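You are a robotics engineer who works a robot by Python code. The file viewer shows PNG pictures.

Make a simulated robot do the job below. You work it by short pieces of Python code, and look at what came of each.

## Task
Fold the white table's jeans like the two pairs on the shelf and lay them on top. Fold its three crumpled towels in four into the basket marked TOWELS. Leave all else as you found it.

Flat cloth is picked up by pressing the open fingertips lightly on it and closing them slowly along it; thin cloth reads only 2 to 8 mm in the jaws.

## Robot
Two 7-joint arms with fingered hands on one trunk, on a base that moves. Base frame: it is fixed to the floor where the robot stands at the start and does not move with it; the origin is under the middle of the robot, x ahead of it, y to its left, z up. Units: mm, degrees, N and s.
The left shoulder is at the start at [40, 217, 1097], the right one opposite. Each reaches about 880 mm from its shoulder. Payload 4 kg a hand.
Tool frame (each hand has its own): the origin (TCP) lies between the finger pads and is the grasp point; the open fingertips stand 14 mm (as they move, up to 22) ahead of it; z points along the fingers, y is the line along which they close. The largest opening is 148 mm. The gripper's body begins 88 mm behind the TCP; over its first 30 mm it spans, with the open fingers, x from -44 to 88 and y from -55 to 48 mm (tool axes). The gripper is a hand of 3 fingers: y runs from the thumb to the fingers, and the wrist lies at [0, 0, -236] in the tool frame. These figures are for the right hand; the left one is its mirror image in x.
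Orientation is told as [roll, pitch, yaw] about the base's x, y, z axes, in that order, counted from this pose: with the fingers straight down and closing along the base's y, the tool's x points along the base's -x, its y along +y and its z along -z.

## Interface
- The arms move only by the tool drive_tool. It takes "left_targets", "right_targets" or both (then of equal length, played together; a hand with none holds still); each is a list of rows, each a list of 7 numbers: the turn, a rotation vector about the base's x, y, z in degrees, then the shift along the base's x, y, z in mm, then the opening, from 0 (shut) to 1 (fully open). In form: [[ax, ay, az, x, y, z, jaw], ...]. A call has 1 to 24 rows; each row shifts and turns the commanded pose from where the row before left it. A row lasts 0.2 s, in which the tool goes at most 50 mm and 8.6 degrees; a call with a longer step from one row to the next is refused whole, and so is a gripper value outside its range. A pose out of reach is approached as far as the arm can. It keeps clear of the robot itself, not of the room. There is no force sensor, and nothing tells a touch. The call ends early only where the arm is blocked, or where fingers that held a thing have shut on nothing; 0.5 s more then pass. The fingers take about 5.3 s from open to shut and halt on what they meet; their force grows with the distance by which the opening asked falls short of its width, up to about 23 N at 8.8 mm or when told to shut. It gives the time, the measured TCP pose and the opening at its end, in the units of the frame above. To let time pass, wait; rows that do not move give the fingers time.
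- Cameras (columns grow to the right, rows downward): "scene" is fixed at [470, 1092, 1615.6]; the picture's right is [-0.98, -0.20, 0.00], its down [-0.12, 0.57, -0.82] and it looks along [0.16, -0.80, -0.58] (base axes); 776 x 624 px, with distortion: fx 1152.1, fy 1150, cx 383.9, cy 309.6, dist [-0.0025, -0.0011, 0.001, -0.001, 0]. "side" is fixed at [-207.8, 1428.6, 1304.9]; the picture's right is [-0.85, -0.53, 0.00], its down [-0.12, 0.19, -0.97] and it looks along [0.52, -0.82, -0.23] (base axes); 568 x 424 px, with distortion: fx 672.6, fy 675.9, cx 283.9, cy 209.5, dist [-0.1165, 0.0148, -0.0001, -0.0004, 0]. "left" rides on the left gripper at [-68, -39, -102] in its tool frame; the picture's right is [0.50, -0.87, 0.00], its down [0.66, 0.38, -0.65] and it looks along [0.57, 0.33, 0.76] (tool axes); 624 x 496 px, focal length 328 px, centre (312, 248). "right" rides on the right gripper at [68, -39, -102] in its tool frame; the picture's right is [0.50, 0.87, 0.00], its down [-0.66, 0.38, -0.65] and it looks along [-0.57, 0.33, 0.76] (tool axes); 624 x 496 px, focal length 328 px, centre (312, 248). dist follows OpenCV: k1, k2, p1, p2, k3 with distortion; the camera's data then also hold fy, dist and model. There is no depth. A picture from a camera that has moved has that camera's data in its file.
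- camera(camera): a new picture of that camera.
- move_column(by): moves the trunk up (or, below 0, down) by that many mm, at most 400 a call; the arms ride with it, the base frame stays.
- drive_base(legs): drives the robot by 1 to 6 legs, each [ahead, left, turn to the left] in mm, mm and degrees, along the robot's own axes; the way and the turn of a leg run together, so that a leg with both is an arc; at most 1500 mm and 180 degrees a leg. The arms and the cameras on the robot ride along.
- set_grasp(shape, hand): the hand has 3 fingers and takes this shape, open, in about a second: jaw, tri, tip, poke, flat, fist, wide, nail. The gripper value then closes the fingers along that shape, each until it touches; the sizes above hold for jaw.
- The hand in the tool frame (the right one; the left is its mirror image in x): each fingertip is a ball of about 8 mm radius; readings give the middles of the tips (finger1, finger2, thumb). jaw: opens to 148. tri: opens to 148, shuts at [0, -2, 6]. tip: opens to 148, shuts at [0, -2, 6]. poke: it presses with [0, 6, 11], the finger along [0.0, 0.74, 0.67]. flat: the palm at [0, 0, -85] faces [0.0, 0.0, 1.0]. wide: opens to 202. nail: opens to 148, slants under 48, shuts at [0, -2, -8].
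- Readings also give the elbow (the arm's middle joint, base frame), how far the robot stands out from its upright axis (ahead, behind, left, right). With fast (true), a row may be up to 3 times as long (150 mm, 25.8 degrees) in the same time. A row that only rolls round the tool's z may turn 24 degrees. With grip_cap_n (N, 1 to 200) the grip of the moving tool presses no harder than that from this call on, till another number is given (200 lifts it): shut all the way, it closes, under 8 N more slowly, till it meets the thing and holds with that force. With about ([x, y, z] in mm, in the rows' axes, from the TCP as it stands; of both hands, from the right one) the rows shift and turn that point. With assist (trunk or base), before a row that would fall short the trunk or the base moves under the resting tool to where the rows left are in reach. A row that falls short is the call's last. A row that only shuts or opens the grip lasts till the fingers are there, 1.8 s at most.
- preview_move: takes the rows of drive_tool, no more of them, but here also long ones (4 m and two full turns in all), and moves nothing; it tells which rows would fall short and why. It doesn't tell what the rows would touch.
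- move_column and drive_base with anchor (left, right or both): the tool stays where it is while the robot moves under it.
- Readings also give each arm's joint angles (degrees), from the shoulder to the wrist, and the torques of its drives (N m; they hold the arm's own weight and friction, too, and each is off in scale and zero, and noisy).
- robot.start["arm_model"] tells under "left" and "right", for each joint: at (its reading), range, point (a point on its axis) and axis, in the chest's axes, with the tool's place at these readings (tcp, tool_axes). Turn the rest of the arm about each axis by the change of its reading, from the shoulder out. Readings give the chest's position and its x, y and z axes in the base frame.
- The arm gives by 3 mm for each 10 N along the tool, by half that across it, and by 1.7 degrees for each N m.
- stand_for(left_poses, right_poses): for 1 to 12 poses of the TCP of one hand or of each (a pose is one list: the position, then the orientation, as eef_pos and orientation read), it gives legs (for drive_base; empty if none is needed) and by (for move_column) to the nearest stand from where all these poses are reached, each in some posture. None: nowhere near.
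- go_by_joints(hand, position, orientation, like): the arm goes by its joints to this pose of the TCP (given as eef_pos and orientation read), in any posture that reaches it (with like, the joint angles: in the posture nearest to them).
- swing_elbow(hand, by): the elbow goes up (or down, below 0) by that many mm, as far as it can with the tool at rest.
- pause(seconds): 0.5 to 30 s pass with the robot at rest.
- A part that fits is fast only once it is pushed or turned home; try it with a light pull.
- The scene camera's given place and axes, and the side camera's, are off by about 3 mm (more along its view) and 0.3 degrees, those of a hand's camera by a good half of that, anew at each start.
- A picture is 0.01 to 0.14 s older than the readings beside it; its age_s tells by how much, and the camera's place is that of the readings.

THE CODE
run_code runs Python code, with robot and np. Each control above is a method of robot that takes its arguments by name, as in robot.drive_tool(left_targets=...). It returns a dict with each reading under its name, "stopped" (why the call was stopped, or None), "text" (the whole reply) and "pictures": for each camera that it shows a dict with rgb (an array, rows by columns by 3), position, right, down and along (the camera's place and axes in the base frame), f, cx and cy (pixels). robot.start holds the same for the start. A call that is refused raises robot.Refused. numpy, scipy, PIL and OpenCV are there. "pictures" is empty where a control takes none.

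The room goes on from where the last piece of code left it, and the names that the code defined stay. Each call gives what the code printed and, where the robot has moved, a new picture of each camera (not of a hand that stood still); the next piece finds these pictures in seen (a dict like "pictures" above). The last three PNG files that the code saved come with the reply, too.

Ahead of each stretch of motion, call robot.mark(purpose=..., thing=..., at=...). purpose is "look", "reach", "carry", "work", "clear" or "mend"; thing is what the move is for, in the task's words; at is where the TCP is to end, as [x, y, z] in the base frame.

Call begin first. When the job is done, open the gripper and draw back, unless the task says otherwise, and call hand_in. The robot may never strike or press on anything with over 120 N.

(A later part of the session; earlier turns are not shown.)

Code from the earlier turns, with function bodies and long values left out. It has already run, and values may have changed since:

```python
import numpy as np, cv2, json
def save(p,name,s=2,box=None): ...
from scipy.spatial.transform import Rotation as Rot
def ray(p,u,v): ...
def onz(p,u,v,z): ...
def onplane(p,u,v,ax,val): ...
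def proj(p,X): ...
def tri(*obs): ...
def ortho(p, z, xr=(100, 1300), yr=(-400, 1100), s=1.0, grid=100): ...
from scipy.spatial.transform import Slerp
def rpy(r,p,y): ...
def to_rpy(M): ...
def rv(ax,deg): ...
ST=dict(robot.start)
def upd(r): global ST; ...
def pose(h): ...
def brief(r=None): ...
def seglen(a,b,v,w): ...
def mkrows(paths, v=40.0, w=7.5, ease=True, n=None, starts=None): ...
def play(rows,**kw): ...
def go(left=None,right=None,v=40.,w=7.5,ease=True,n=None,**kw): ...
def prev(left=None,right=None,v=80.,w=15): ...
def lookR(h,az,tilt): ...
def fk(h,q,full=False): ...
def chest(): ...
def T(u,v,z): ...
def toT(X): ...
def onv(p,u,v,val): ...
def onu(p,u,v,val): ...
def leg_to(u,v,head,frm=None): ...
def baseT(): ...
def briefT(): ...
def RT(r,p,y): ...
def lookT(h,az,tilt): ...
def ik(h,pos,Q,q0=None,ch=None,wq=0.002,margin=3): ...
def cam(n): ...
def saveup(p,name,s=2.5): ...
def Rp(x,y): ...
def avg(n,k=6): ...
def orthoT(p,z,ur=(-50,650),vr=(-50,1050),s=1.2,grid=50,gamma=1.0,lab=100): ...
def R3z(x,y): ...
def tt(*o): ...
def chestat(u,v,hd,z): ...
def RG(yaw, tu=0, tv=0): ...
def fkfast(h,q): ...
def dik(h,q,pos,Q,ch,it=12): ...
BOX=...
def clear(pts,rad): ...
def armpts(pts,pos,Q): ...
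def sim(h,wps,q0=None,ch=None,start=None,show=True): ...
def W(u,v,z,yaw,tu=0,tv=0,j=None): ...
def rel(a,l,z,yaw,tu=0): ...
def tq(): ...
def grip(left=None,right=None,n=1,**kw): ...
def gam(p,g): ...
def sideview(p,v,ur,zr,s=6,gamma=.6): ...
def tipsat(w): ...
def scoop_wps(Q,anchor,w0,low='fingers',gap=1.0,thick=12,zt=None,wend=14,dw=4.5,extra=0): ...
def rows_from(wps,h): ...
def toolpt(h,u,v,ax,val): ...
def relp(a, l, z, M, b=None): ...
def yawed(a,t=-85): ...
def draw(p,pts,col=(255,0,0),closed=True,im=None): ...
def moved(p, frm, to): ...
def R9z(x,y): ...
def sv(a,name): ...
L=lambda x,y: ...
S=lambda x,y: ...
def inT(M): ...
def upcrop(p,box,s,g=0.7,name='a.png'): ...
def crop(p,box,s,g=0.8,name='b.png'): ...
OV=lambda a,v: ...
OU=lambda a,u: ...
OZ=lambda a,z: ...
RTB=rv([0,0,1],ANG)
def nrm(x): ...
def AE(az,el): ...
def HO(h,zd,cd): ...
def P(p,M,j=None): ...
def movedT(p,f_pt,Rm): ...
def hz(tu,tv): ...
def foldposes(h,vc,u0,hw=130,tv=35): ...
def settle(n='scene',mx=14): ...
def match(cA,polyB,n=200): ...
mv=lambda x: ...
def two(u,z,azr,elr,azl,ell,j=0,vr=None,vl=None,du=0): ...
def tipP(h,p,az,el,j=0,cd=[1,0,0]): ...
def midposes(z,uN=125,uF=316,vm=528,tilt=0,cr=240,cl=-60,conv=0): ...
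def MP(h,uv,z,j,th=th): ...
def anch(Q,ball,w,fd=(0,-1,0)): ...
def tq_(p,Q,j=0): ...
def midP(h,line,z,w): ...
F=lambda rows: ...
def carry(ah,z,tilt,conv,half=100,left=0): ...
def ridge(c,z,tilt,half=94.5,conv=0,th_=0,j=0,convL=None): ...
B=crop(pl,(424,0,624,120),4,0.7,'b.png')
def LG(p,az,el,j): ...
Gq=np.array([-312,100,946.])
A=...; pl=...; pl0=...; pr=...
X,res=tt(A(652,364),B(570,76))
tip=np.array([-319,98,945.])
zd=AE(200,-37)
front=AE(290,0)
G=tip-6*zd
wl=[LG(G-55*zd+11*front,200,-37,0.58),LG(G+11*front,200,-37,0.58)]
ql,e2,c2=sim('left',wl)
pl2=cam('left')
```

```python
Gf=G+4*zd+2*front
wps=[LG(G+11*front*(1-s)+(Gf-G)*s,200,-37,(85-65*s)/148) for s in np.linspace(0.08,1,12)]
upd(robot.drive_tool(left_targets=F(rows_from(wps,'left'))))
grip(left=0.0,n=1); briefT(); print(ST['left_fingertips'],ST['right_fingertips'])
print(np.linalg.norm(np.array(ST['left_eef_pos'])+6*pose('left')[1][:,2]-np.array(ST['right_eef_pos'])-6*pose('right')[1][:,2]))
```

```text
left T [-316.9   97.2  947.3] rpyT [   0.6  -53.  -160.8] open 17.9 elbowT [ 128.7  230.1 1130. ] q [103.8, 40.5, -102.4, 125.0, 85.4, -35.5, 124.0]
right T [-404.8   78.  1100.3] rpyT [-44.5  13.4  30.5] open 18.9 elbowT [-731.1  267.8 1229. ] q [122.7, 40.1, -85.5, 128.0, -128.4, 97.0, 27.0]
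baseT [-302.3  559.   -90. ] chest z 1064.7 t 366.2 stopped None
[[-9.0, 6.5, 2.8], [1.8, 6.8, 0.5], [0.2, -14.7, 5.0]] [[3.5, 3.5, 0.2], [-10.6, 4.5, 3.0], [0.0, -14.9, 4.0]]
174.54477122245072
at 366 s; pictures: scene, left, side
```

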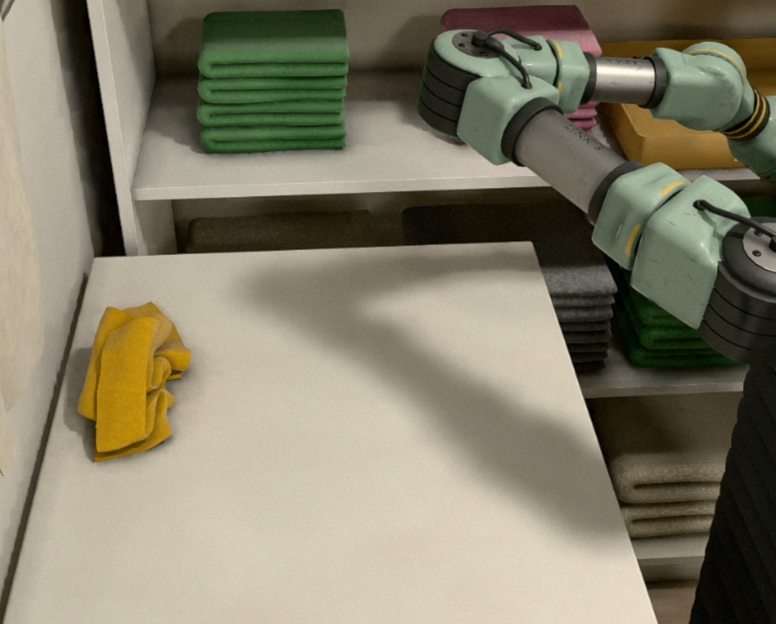

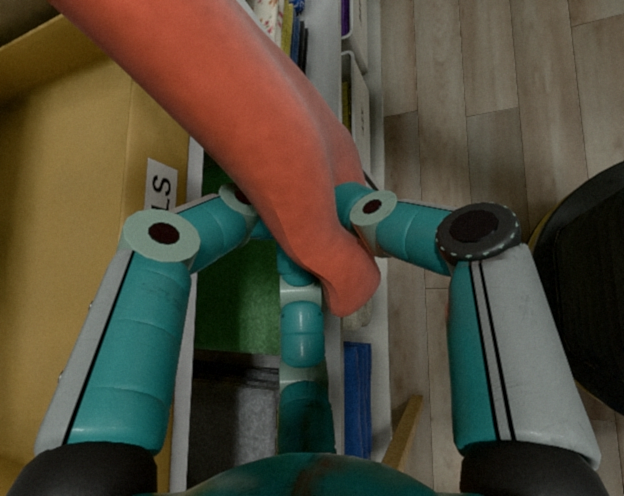

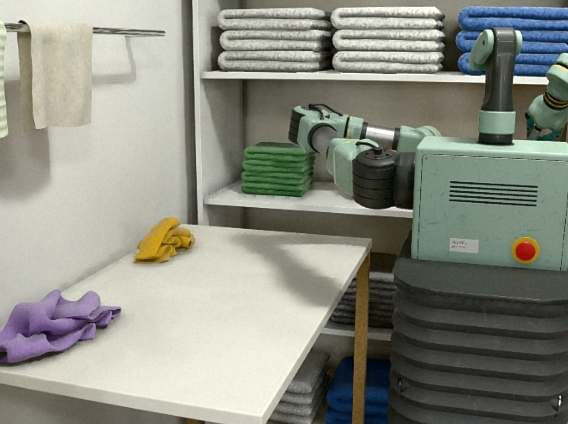

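```python
for nm,p,v871 in (('pl0',pl0,-88),('pr',pr,-73.5)):
    c=toT(p['position']); print(nm,c,[(z,round(c[1]+(v871-c[1])*(c[2]-z)/(c[2]-871),1)) for z in (905,915,925,935)])
def ridge(c,z,tilt,half=94.5,conv=0,th_=0,j=0,convL=None,camL=180,dzL=0,camR=240):
    Rr=rv([0,0,1],th_)@rv(RTB@np.array([1,0,0.]),-tilt); e=AE(th_,0); c=np.array([c[0],c[1],z])
    cl=conv if convL is None else convL
    return (P(c-half*e,Rr@HO('right',hz(conv,0),AE(camR,0)),j),P(c+half*e+[0,0,dzL],Rr@HO('left',hz(-cl,0),AE(camL,0)),j))
kw=dict(half=85.5,camL=150,dzL=-10)
a=ridge((-319.5,78),1100,45,conv=12,convL=8,**kw)
wl=[P((-258,88,1012),Slerp([0,1],Rot.from_matrix([pose('left')[1],a[1][1]]))(0.5).as_matrix(),0),a[1]]
ql,e2,c2=sim('left',wl); print(prev(left=wl)['text'][:60])
if e2<3:
    robot.mark(purpose='mend',thing='orange towel',at=list(a[1][0]))
    r=go(left=wl,v=16,w=5); briefT(); print(ST['left_fingertips'],ST['right_fingertips'])
```

```text
pl0 [-258.7  162.  1182.3] [(905, np.float64(-60.7)), (915, np.float64(-52.7)), (925, np.float64(-44.6)), (935, np.float64(-36.6))]
pr [-462.9   94.2 1213. ] [(905, np.float64(-56.8)), (915, np.float64(-51.9)), (925, np.float64(-47.0)), (935, np.float64(-42.1))]
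   left [-258.   88. 1012.] q [ 125.   38. -108.  127.   97.  -57.  120.] err 0.0 elb [ 117.  266. 1233.] (164, 'trayF')
   left [-234.   78. 1090.] q [ 142.   29. -112.  126.  104.  -75.  118.] err 0.0 elb [  63.  305. 1322.] (169, 'up1')
every row is in reach
left fingertips at the last pose, as now bent (base frame): [[286.0, -228.0, 1094.0], [297.0, -224.0, 1094.0], [291.0, -212.0, 1076.0]]
every row is in reach
left fingertips at the last pose, as n
left T [-234.8   77.8 1089.5] rpyT [ 45.3  -5.6 174.2] open 17.6 elbowT [  62.4  309.5 1326. ] q [143.0, 28.2, -112.1, 126.5, 104.0, -74.3, 118.9]
right T [-405.3   78.2 1100.7] rpyT [-44.6  13.3  30.5] open 18.9 elbowT [-731.1  267.8 1229. ] q [122.6, 40.1, -85.4, 127.9, -128.5, 96.9, 27.0]
baseT [-302.3  559.   -90. ] chest z 1064.6 t 369.9 stopped None
[[-6.9, 7.7, 3.1], [3.1, 7.1, 1.6], [0.3, -14.8, 4.4]] [[3.5, 3.5, 0.2], [-10.6, 4.5, 3.0], [0.0, -14.9, 4.0]]
at 370 s; pictures: scene, left, side
```

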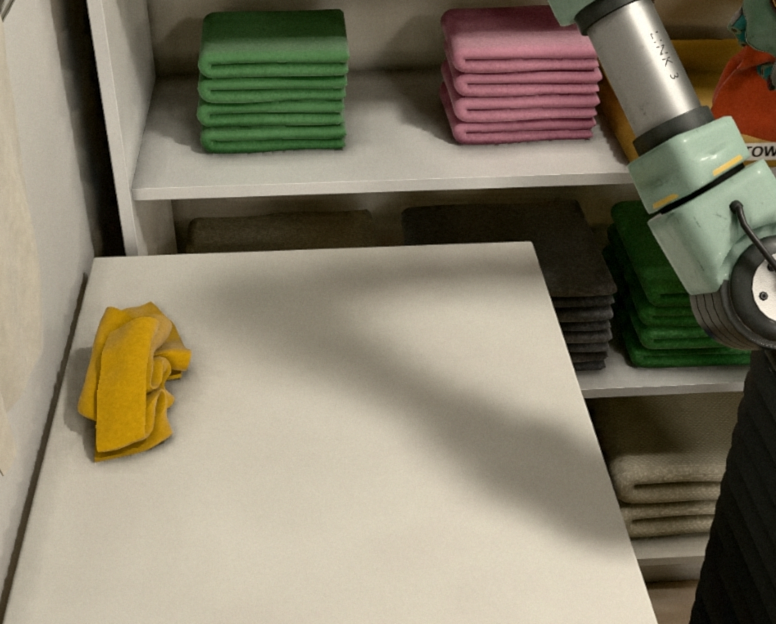

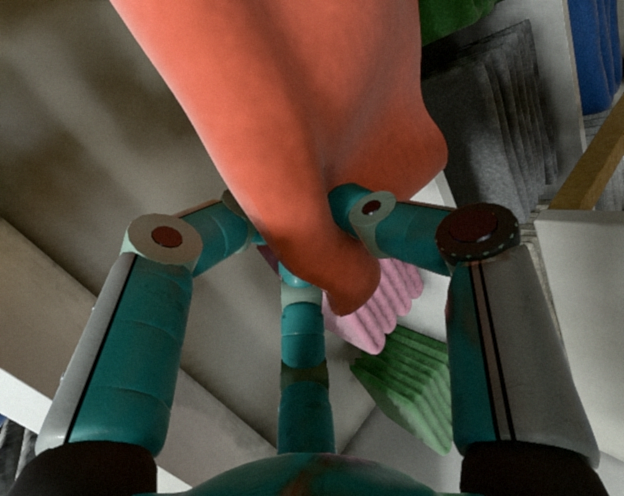

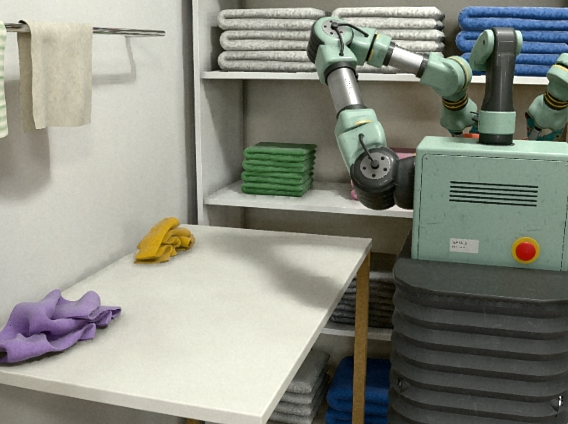

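```python
pr=avg('right',4); pl=avg('left',3); ps=avg('scene',3)
A=crop(pr,(60,60,500,380),2.8,0.65,'a.png')
C=crop(ps,(656,0,776,200),5,0.7,'c.png')
```

```text
at 371 s; pictures: a.png, c.png
```

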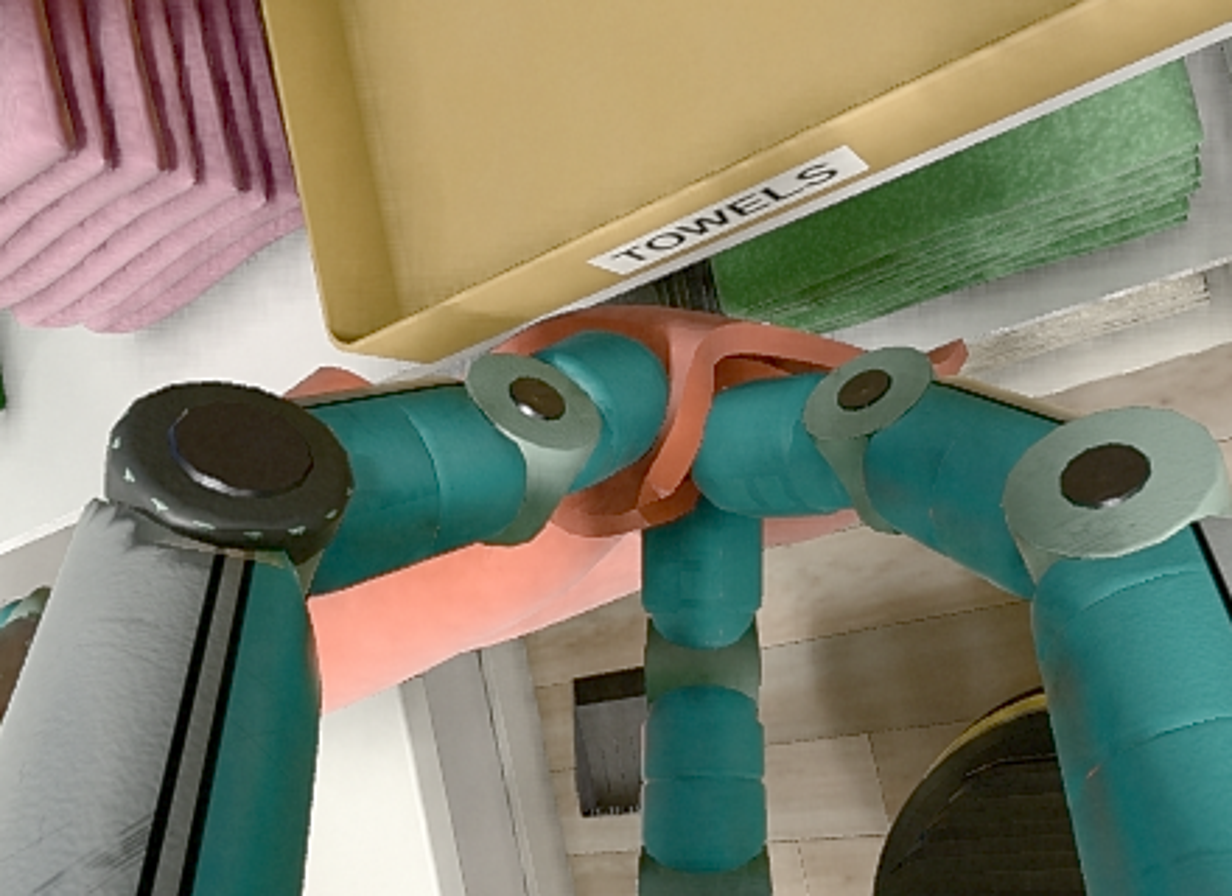

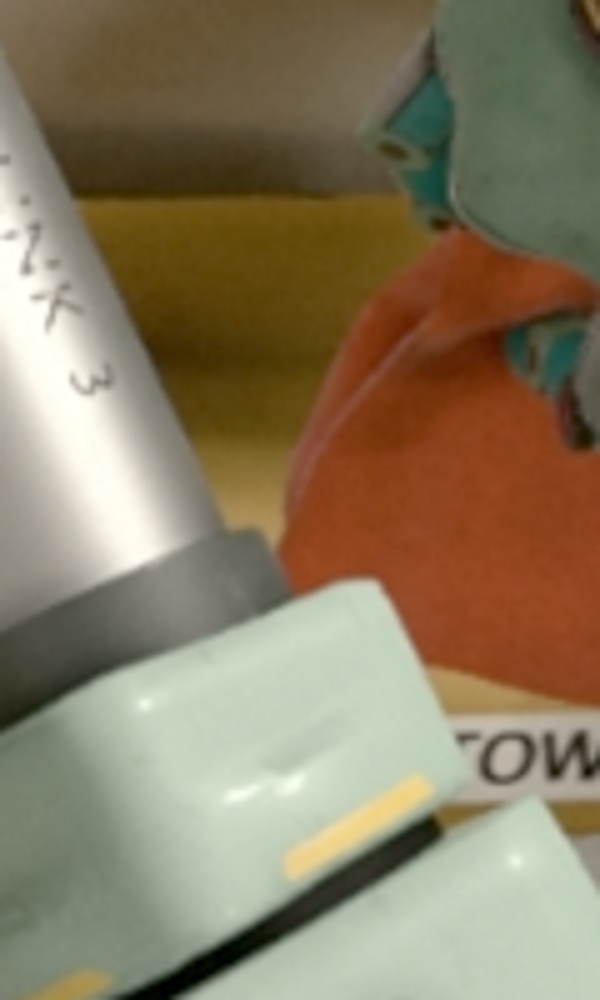

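```python
BOX['trayF']=((-530,-135),(-56,-43),(866,920)); BOX['trayL']=((-145,-135),(-380,-43),(866,920)); BOX['trayR']=((-530,-518),(-380,-43),(866,920)); BOX['trayB']=((-530,-135),(-380,-370),(866,920))
uc=-322
def rk(v,z,t,cr,cl,dz=-10,j=0): return ridge((uc,v),z,t,half=85.5,conv=cr,convL=cl,camL=150,dzL=dz,j=j)
tp=[rk(-70,1092,58,8,6,-7),rk(-160,1070,68,4,4,-5),rk(-318,1022,73,0,3,-4),rk(-287,1005,70,0,3,-4),rk(-242,960,64,0,3,-3),rk(-217,918,58,0,3,0)]
wr=[p[0] for p in tp]; wl=[p[1] for p in tp]
qr,e1,c1=sim('right',wr); ql,e2,c2=sim('left',wl)
print(prev(left=wl,right=wr,v=120,w=20)['text'][:0])
```

```text
right [-407.  -70. 1092.] q [ 113.   34.  -94.  109. -148.   84.   24.] err 0.0 elb [-701.  226. 1190.] (61, 'up1')
   right [-407. -160. 1070.] q [ 106.   28.  -97.   96. -163.   76.   30.] err 0.1 elb [-667.  195. 1154.] (52, 'up1')
   right [-408. -318. 1022.] q [  94.    8.  -95.   42. -157.   44.   25.] err 0.1 elb [-538.  154. 1087.] (25, 'panel')
   right [-408. -287. 1005.] q [  95.   13.  -97.   56. -161.   53.   28.] err 0.1 elb [-575.  158. 1092.] (25, 'panel')
   right [-407. -242.  960.] q [  95.   18. -100.   71. -162.   62.   31.] err 0.0 elb [-607.  164. 1089.] (29, 'panel')
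   right [-408. -217.  918.] q [  94.   20. -101.   75. -159.   65.   30.] err 0.0 elb [-615.  166. 1081.] (36, 'trayF')
   left [-237.  -70. 1085.] q [ 128.   24. -114.  107.   79.  -71.  113.] err 0.0 elb [  38.  241. 1266.] (66, 'up1')
   left [-237. -160. 1065.] q [ 117.   20. -115.   93.   60.  -67.  114.] err 0.0 elb [  13.  201. 1214.] (56, 'up1')
   left [-237. -318. 1018.] q [  99.    2. -117.   38.   56.  -34.   85.] err 0.2 elb [-102.  157. 1113.] (51, 'up1')
   left [-236. -287. 1001.] q [ 102.    7. -117.   54.   53.  -42.   96.] err 0.2 elb [ -67.  160. 1129.] (76, 'pink')
   left [-236. -242.  957.] q [ 103.   12. -117.   68.   55.  -51.  103.] err 0.0 elb [ -37.  164. 1133.] (65, 'trayF')
   left [-236. -217.  918.] q [ 102.   13. -118.   73.   60.  -53.  103.] err 0.0 elb [ -30.  164. 1128.] (36, 'trayF')
every row is in reach
left fingertips at the last pose, as now bent (base frame): [[365.0, -512.0, 924.0], [374.0, -508.0, 924.0], [369.0, -499.0, 903.0]]
right fingertips at the last pose, as now bent (base frame): [[200.0, -551.0, 917.0], [211.0, -546.0, 908.0], [215.0, -558.0, 927.0]]
at 371 s; pictures: scene, side
```

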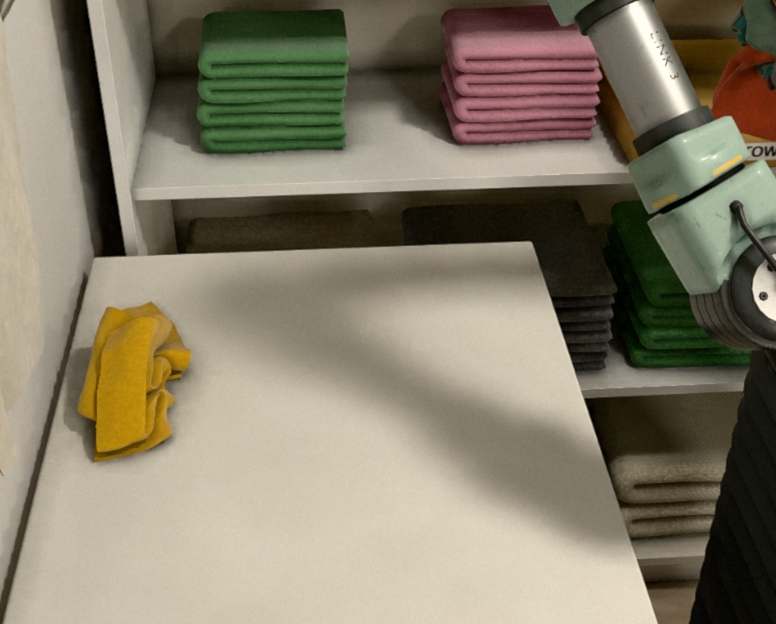

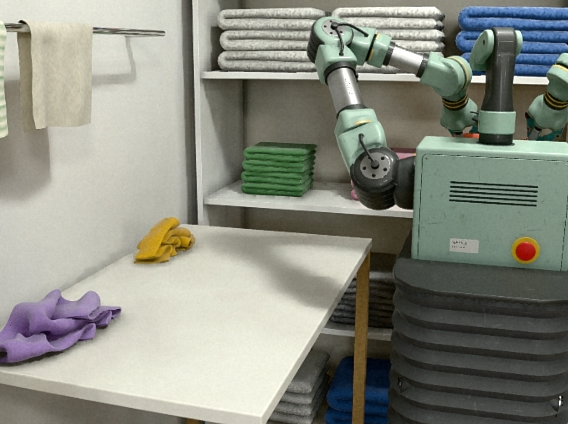

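```python
tp=[rk(-70,1092,58,9,6,-7),rk(-160,1072,68,6,4,-5),rk(-310,1030,73,2,3,-4)]
wr=[p[0] for p in tp]; wl=[p[1] for p in tp]
qr,e1,c1=sim('right',wr,show=False); ql,e2,c2=sim('left',wl,show=False); print(e1,e2,c1,c2)
if max(e1,e2)<3 and min(c1[0],c2[0])>15:
    robot.mark(purpose='carry',thing='orange towel',at=list(T(-237,-210,895)))
    r=go(left=wl,right=wr,v=25,w=5); briefT(); print(ST['left_fingertips'],ST['right_fingertips'])
    pr=avg('right',3); pl=avg('left',3)
    A=crop(pr,(0,0,624,496),2,0.65,'a.png'); B=crop(pl,(0,0,624,496),2,0.65,'b.png')
```

```text
0.16612118703256226 0.1039772863120013 (20, 'panel') (49, 'up1')
left T [-237.1 -311.5 1026.4] rpyT [ 72.8  -1.  177.2] open 17.6 elbowT [ -81.9  158.4 1127. ] q [101.8, 4.8, -114.8, 45.8, 53.5, -39.0, 90.3]
right T [-407.7 -310.6 1029.5] rpyT [-70.5  27.8  11.5] open 18.9 elbowT [-565.9  155.9 1089. ] q [93.8, 12.2, -90.1, 50.8, -160.3, 48.0, 23.1]
baseT [-302.3  559.   -90. ] chest z 1064.0 t 374.6 stopped None
[[-6.9, 7.7, 3.1], [2.7, 9.2, 2.7], [0.5, -13.4, 3.8]] [[3.5, 3.5, 0.2], [-10.3, 4.2, 2.0], [0.8, -14.9, 4.9]]
at 375 s; pictures: scene, right, left, side, a.png, b.png
```

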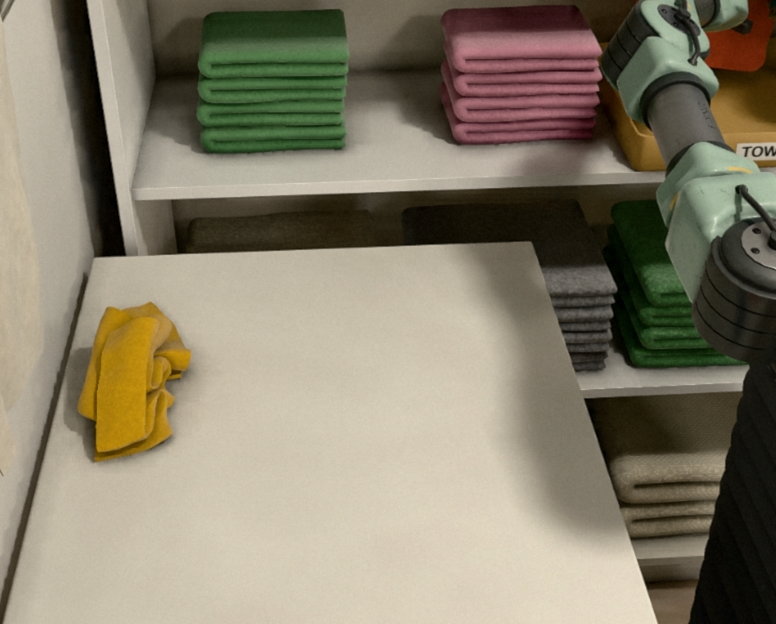

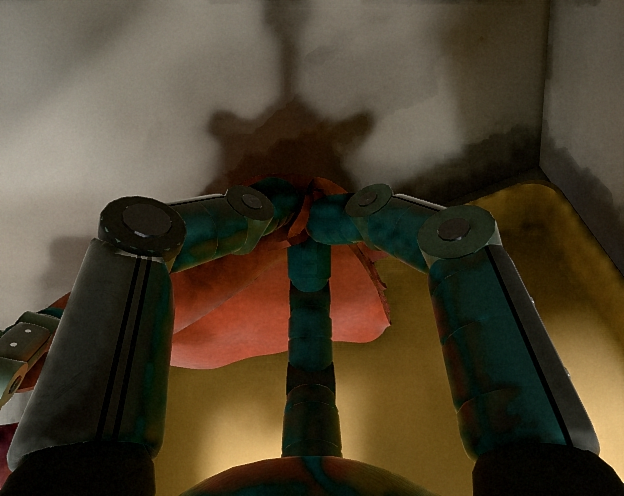

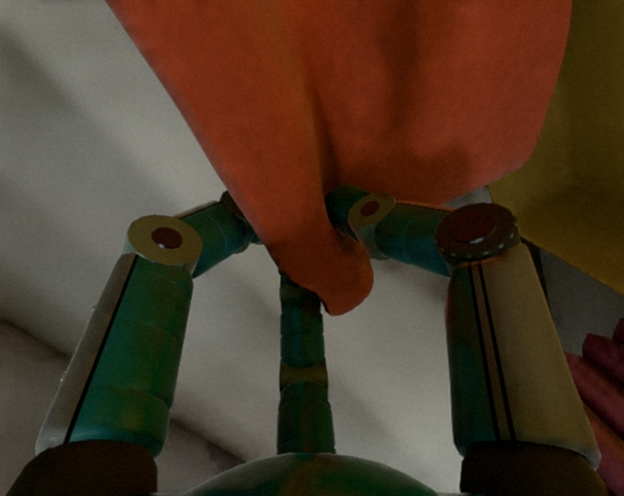

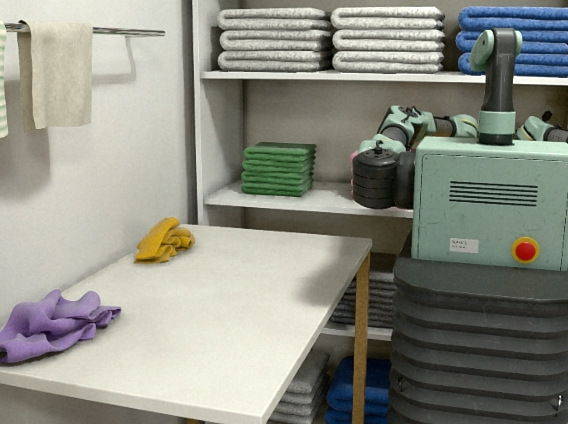

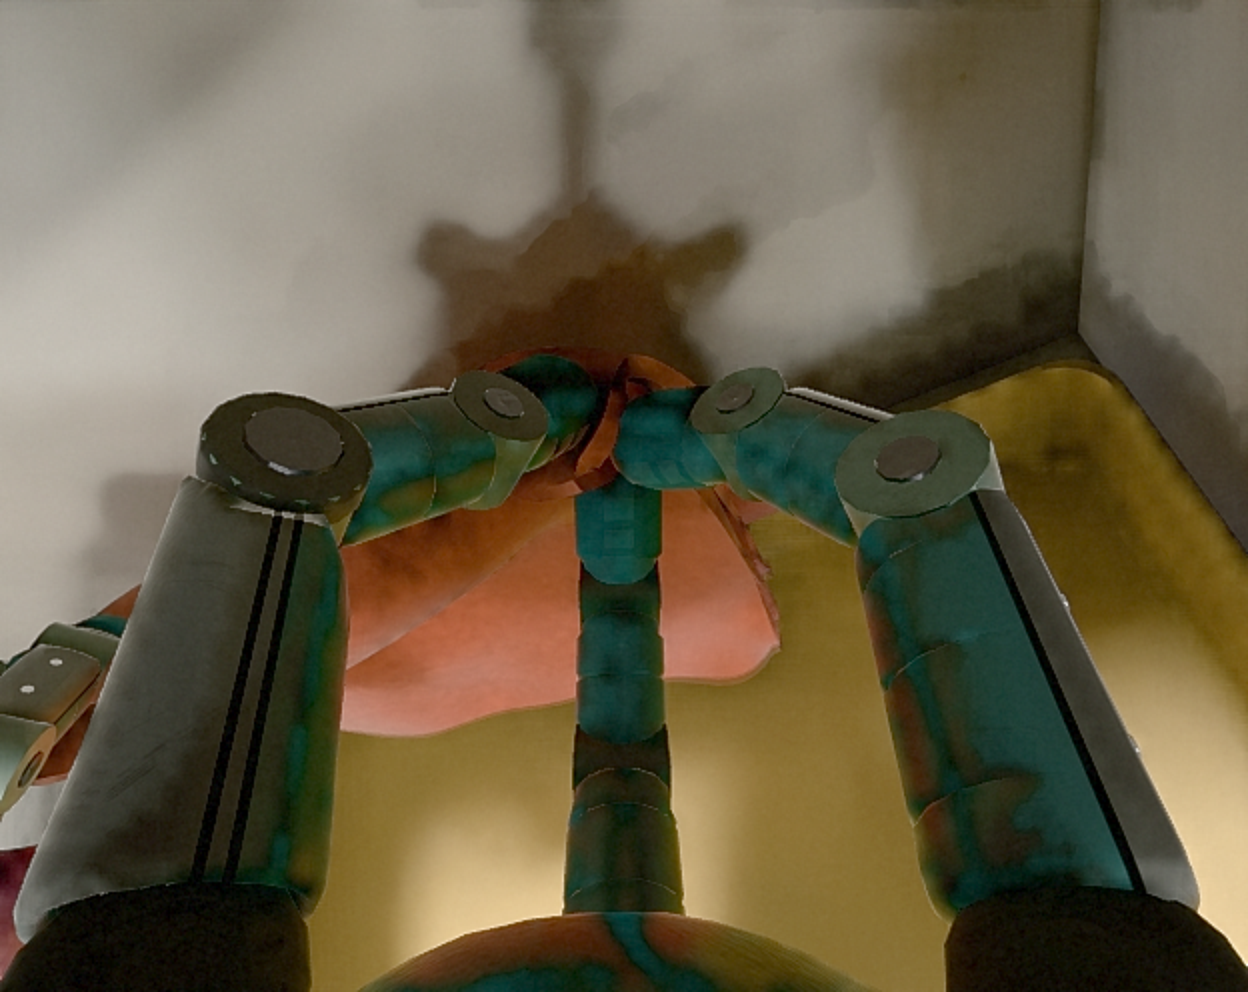

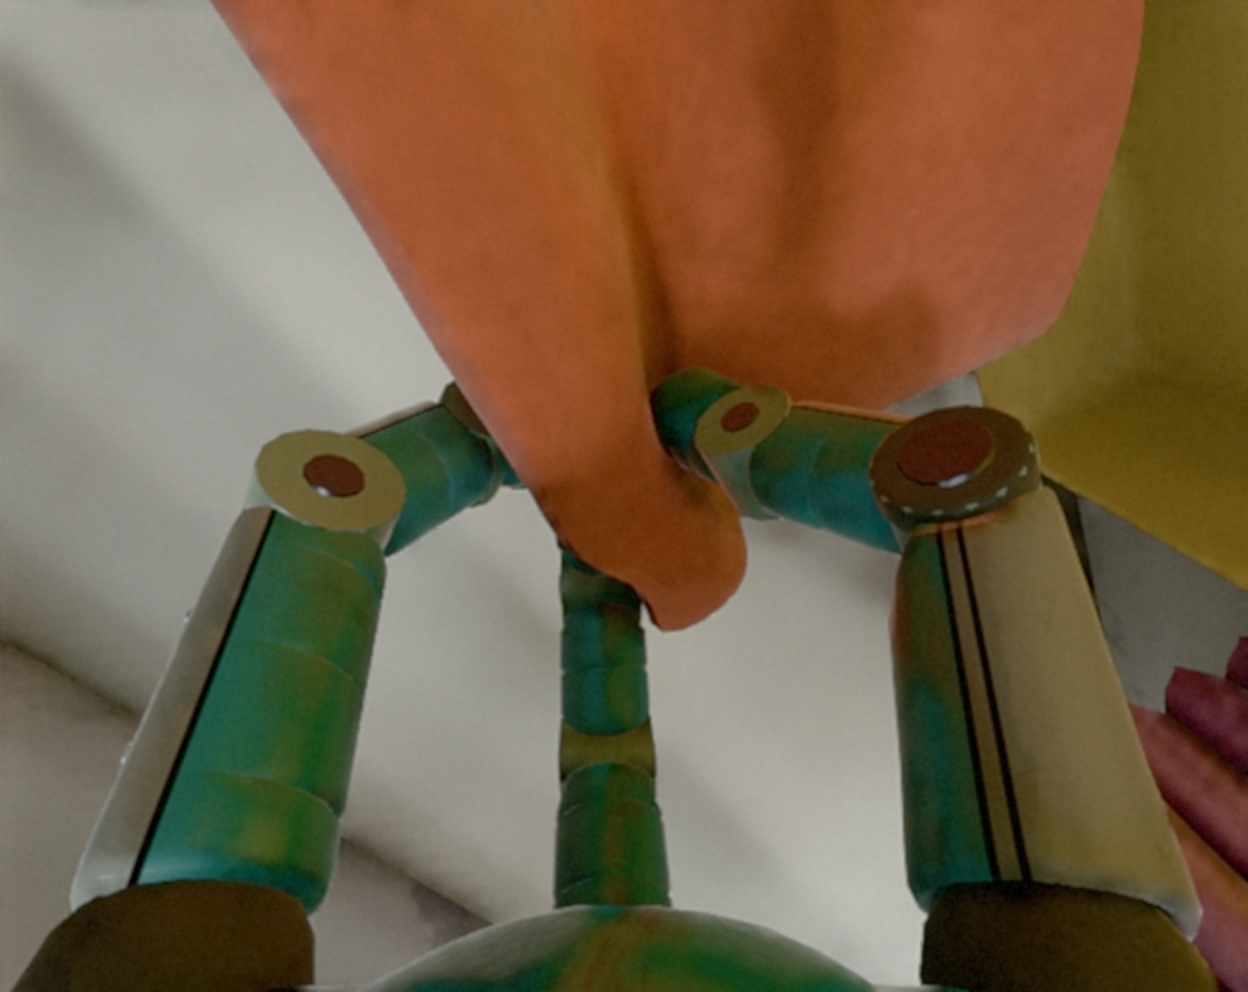

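```python
ps=avg('scene',3); C=crop(ps,(676,0,776,110),7,0.6,'c.png')
print('Lcorner',[OZ(B(1052,325),z).tolist() for z in (880,890,900,910,920)])
print('Ledge',[OZ(B(1140,20),z).tolist() for z in (880,890,900,910,920)])
print('R edge',[OZ(A(420,735),z).tolist() for z in (880,890,900,910,920)])
print('R corner',[OZ(A(778,645),z).tolist() for z in (880,890,900,910,920)])
print('scene',[OZ((ps,735,69),z).tolist() for z in (880,890,900,910,920)])
print('back rim R',OZ(A(1040,367),918),OZ(A(900,412),918),'back rim L',OZ(B(975,375),918),OZ(B(1040,470),918))
```

```text
Lcorner [[-144.0, -387.0, 880.0], [-155.0, -374.0, 890.0], [-166.0, -360.0, 900.0], [-177.0, -347.0, 910.0], [-188.0, -333.0, 920.0]]
Ledge [[-238.0, -344.0, 880.0], [-242.0, -334.0, 890.0], [-247.0, -323.0, 900.0], [-251.0, -313.0, 910.0], [-255.0, -302.0, 920.0]]
R edge [[-211.0, -323.0, 880.0], [-221.0, -320.0, 890.0], [-230.0, -316.0, 900.0], [-240.0, -312.0, 910.0], [-250.0, -309.0, 920.0]]
R corner [[-392.0, -317.0, 880.0], [-394.0, -313.0, 890.0], [-396.0, -310.0, 900.0], [-399.0, -306.0, 910.0], [-401.0, -303.0, 920.0]]
scene [[-378.0, -359.0, 880.0], [-369.0, -337.0, 890.0], [-360.0, -314.0, 900.0], [-351.0, -292.0, 910.0], [-342.0, -269.0, 920.0]]
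back rim R [-505. -366.  918.] [-462. -370.  918.] back rim L [-154. -375.  918.] [-123. -353.  918.]
at 375 s; pictures: c.png
```

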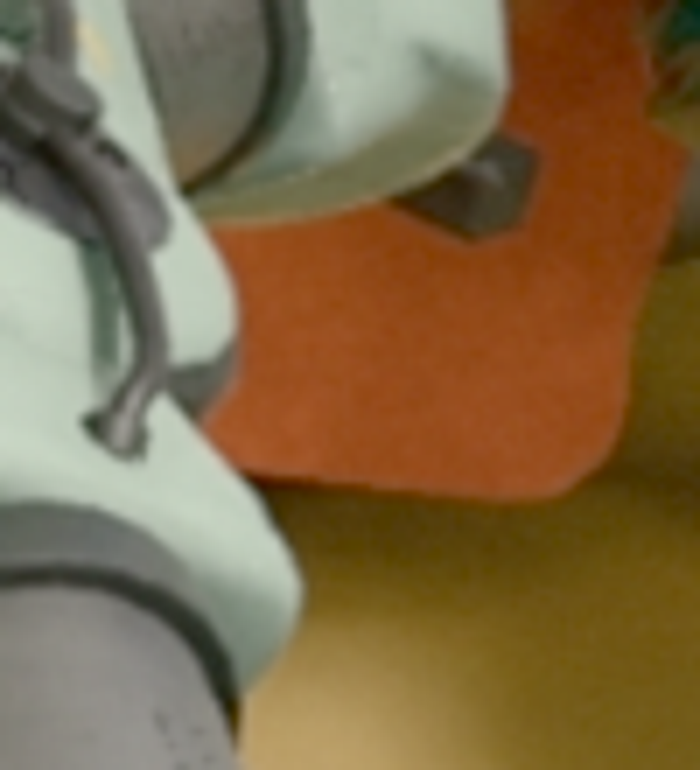

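```python
tp=[rk(-316,1004,72,2,3,-4),rk(-290,991,70,2,3,-4),rk(-251,955,64,2,3,-3),rk(-230,918,58,2,3,-1),rk(-225,897,55,2,3,2)]
wr=[p[0] for p in tp]; wl=[p[1] for p in tp]
qr,e1,c1=sim('right',wr,show=False); ql,e2,c2=sim('left',wl,show=False); print(e1,e2,c1,c2)
cl_=toT(wl[-1][0]+wl[-1][1]@np.array([-68,-39,-102.])); print('left cam',cl_)
if max(e1,e2)<3 and min(c1[0],c2[0])>12:
    r=go(left=wl,right=wr,v=14,w=4); briefT(); print(ST['left_fingertips'],ST['right_fingertips'])
    pr=avg('right',3); pl=avg('left',3)
    A=crop(pr,(0,0,624,496),2,0.65,'a.png'); B=crop(pl,(0,0,624,496),2,0.65,'b.png')
```

```text
0.17964846250778774 0.03315859415118757 (17, 'panel') (30, 'trayF')
left cam [-299.  -116.3  927.5]
left T [-235.1 -224.5  902.5] rpyT [ 55.2  -1.6 177.7] open 16.0 elbowT [ -33.3  161.6 1121. ] q [101.1, 12.4, -117.4, 69.9, 63.8, -52.6, 98.5]
right T [-407.1 -224.6  900.7] rpyT [-52.1  23.4  19.7] open 18.2 elbowT [-616.2  165.6 1073. ] q [92.0, 20.1, -99.4, 73.2, -155.2, 62.1, 26.8]
baseT [-302.3  558.9  -90. ] chest z 1064.8 t 378.7 stopped None
[[-6.9, 7.7, 3.1], [2.6, 6.4, 1.7], [-0.3, -14.7, 4.9]] [[3.5, 3.5, 0.2], [-9.8, 4.7, 2.5], [0.8, -14.9, 4.9]]
at 379 s; pictures: scene, right, left, side, a.png, b.png
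```

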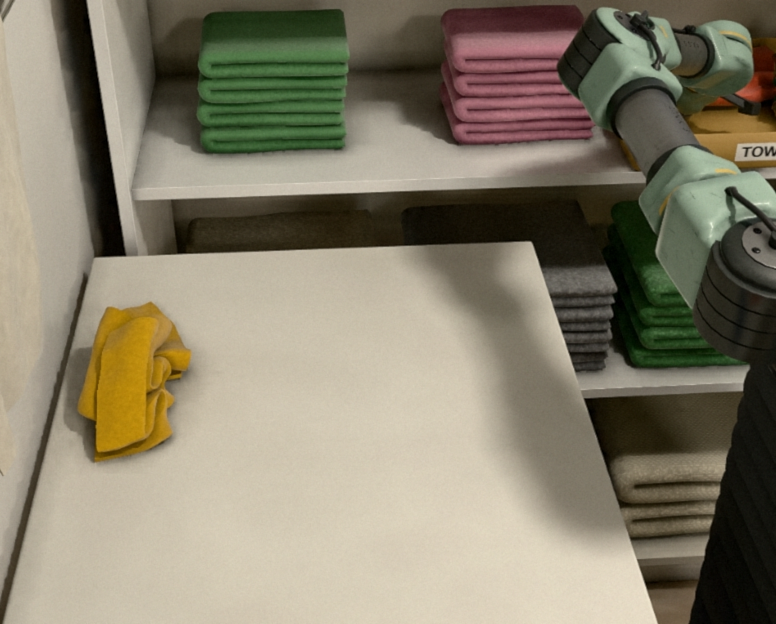

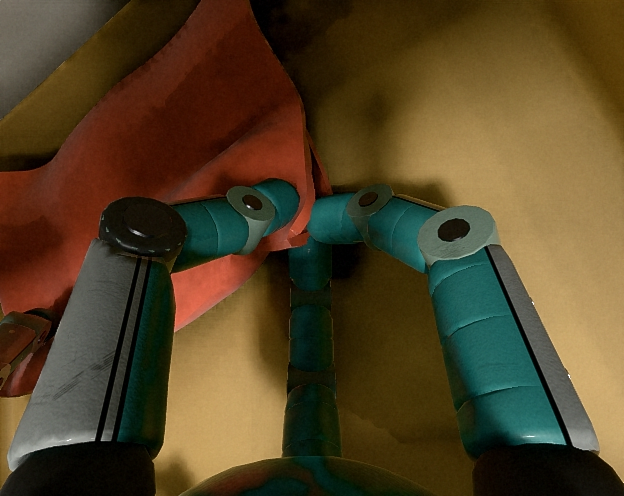

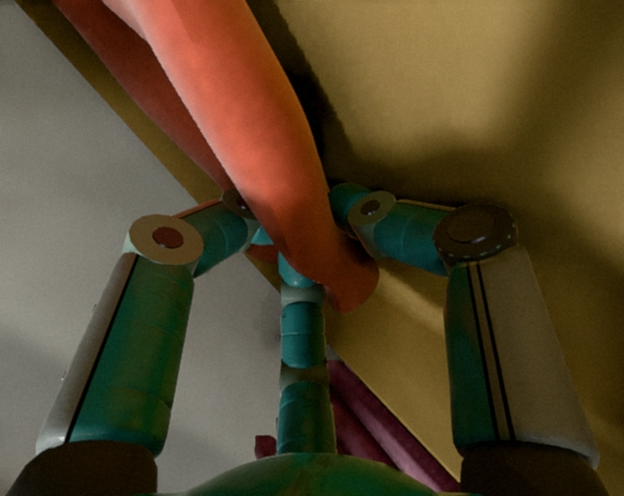

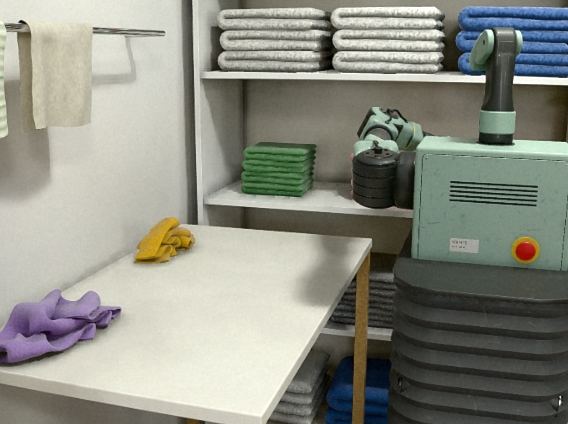

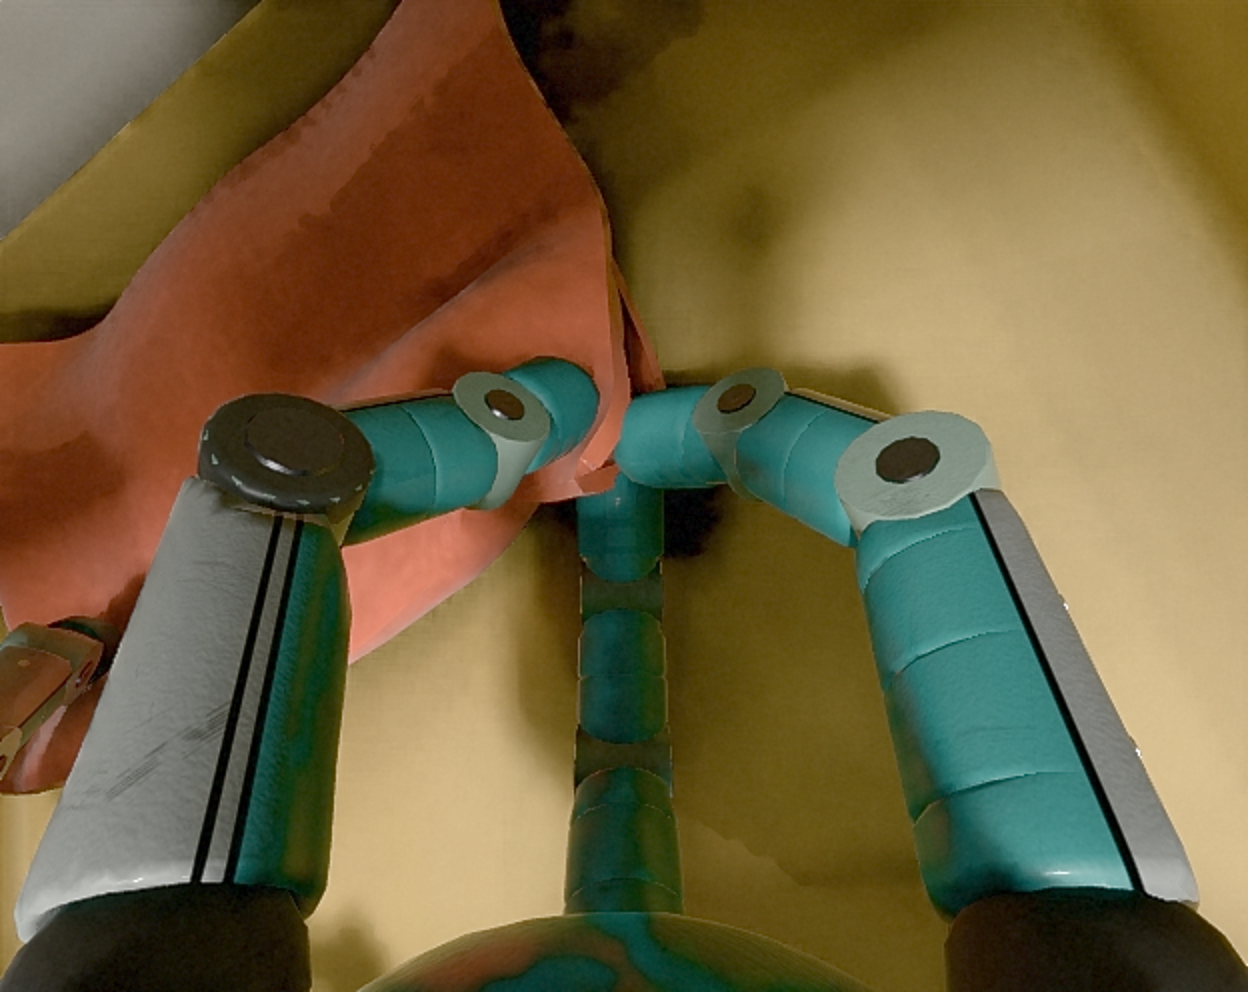

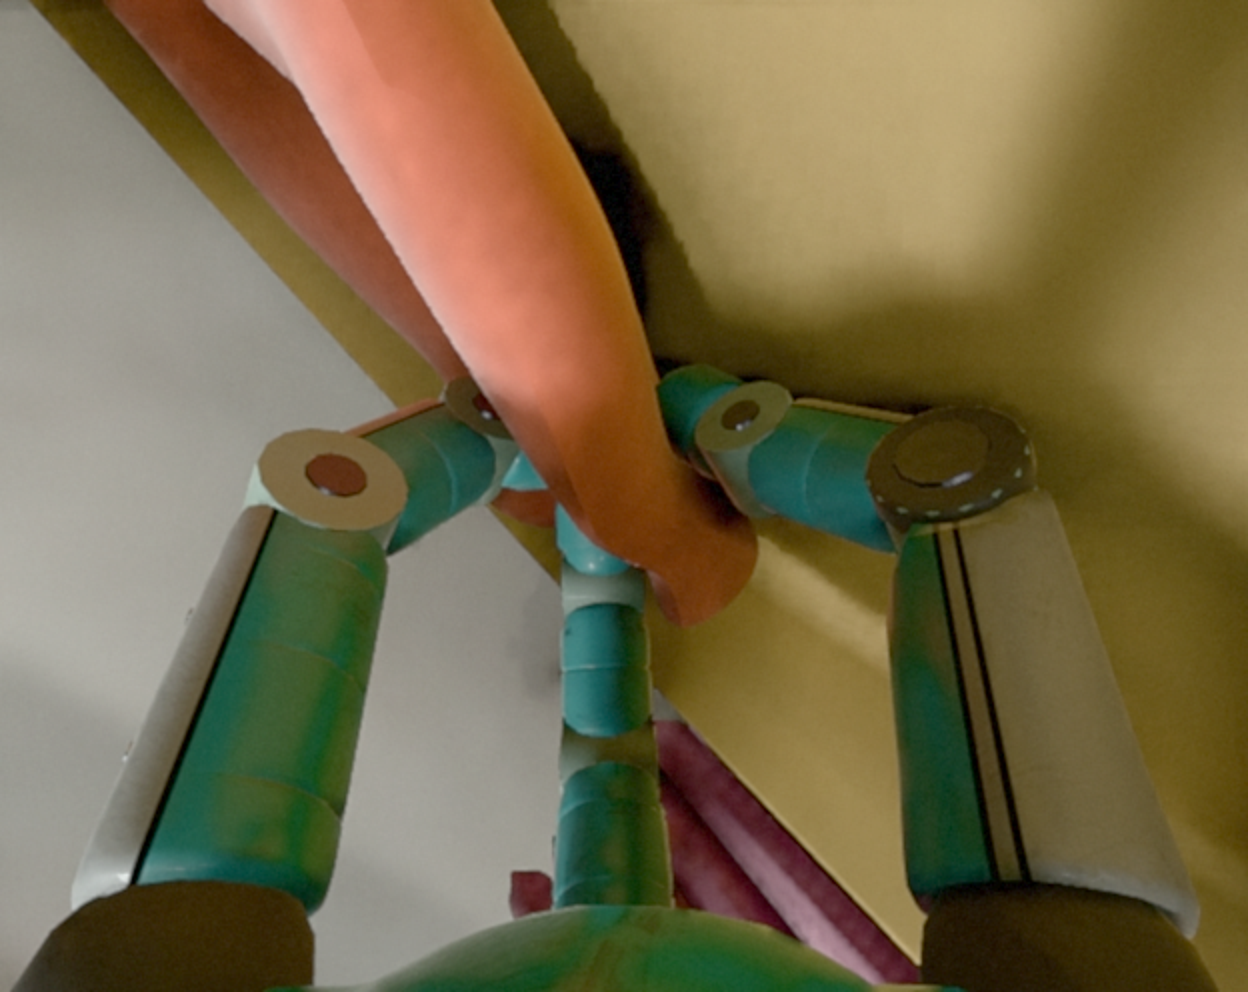

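```python
for a in [(400,5),(230,175),(105,325),(5,345),(500,5)]:
    print(a,[OZ(A(*a),z).tolist() for z in (880,895,910)])
print('rim',OZ(A(260,2),918),OZ(A(2,238),918))
for a in [(110,5),(290,220),(450,375),(500,505)]:
    print('L',a,[OV(B(*a),v).tolist() for v in (-330,-350,-370)])
```

```text
(400, 5) [[-367.0, -410.0, 880.0], [-376.0, -384.0, 895.0], [-385.0, -358.0, 910.0]]
(230, 175) [[-280.0, -397.0, 880.0], [-299.0, -372.0, 895.0], [-318.0, -348.0, 910.0]]
(105, 325) [[-201.0, -373.0, 880.0], [-229.0, -351.0, 895.0], [-257.0, -329.0, 910.0]]
(5, 345) [[-125.0, -402.0, 880.0], [-162.0, -377.0, 895.0], [-198.0, -352.0, 910.0]]
(500, 5) [[-400.0, -380.0, 880.0], [-406.0, -358.0, 895.0], [-411.0, -335.0, 910.0]]
rim [-347. -383.  918.] [-214. -384.  918.]
L (110, 5) [[-354.0, -330.0, 914.0], [-359.0, -350.0, 913.0], [-364.0, -370.0, 911.0]]
L (290, 220) [[-299.0, -330.0, 914.0], [-300.0, -350.0, 913.0], [-300.0, -370.0, 911.0]]
L (450, 375) [[-239.0, -330.0, 907.0], [-234.0, -350.0, 905.0], [-229.0, -370.0, 903.0]]
L (500, 505) [[-193.0, -330.0, 923.0], [-183.0, -350.0, 922.0], [-173.0, -370.0, 921.0]]
at 379 s; pictures: none, as the robot has not moved
```

```python
tp=[rk(-210,903,55,2,3,2),rk(-197,899,54,2,3,2)]
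wr=[p[0] for p in tp]; wl=[p[1] for p in tp]
cl_=toT(wl[-1][0]+wl[-1][1]@np.array([-68,-39,-102.])); print('left cam',cl_)
qr,e1,c1=sim('right',wr,show=False); ql,e2,c2=sim('left',wl,show=False); print(e1,e2,c1,c2)
```

```text
left cam [-299.   -88.8  931.4]
0.0018272561565432933 0.002464167452605602 (20, 'trayF') (22, 'trayF')
at 379 s; pictures: none, as the robot has not moved
```

```python
tp=[rk(-211,903,52,2,3,2),rk(-198,899,49,2,3,2)]
wr=[p[0] for p in tp]; wl=[p[1] for p in tp]
r=go(left=wl,right=wr,v=8,w=3); briefT()
pr=avg('right',3); pl=avg('left',3); ps=avg('scene',3)
A=crop(pr,(0,0,624,496),2,0.65,'a.png'); B=crop(pl,(0,0,624,496),2,0.65,'b.png')
```

```text
left T [-236.9 -198.1  898.5] rpyT [ 49.3  -2.  177.7] open 15.7 elbowT [ -28.1  165.4 1141. ] q [104.2, 13.1, -119.3, 74.3, 73.1, -54.4, 96.5]
right T [-407.6 -199.6  898.2] rpyT [-45.5  20.9  21.9] open 17.9 elbowT [-622.6  168.4 1092. ] q [95.0, 21.2, -101.2, 76.6, -147.2, 66.1, 23.4]
baseT [-302.3  559.   -90. ] chest z 1065.7 t 380.1 stopped None
at 380 s; pictures: scene, right, left, side, a.png, b.png
```

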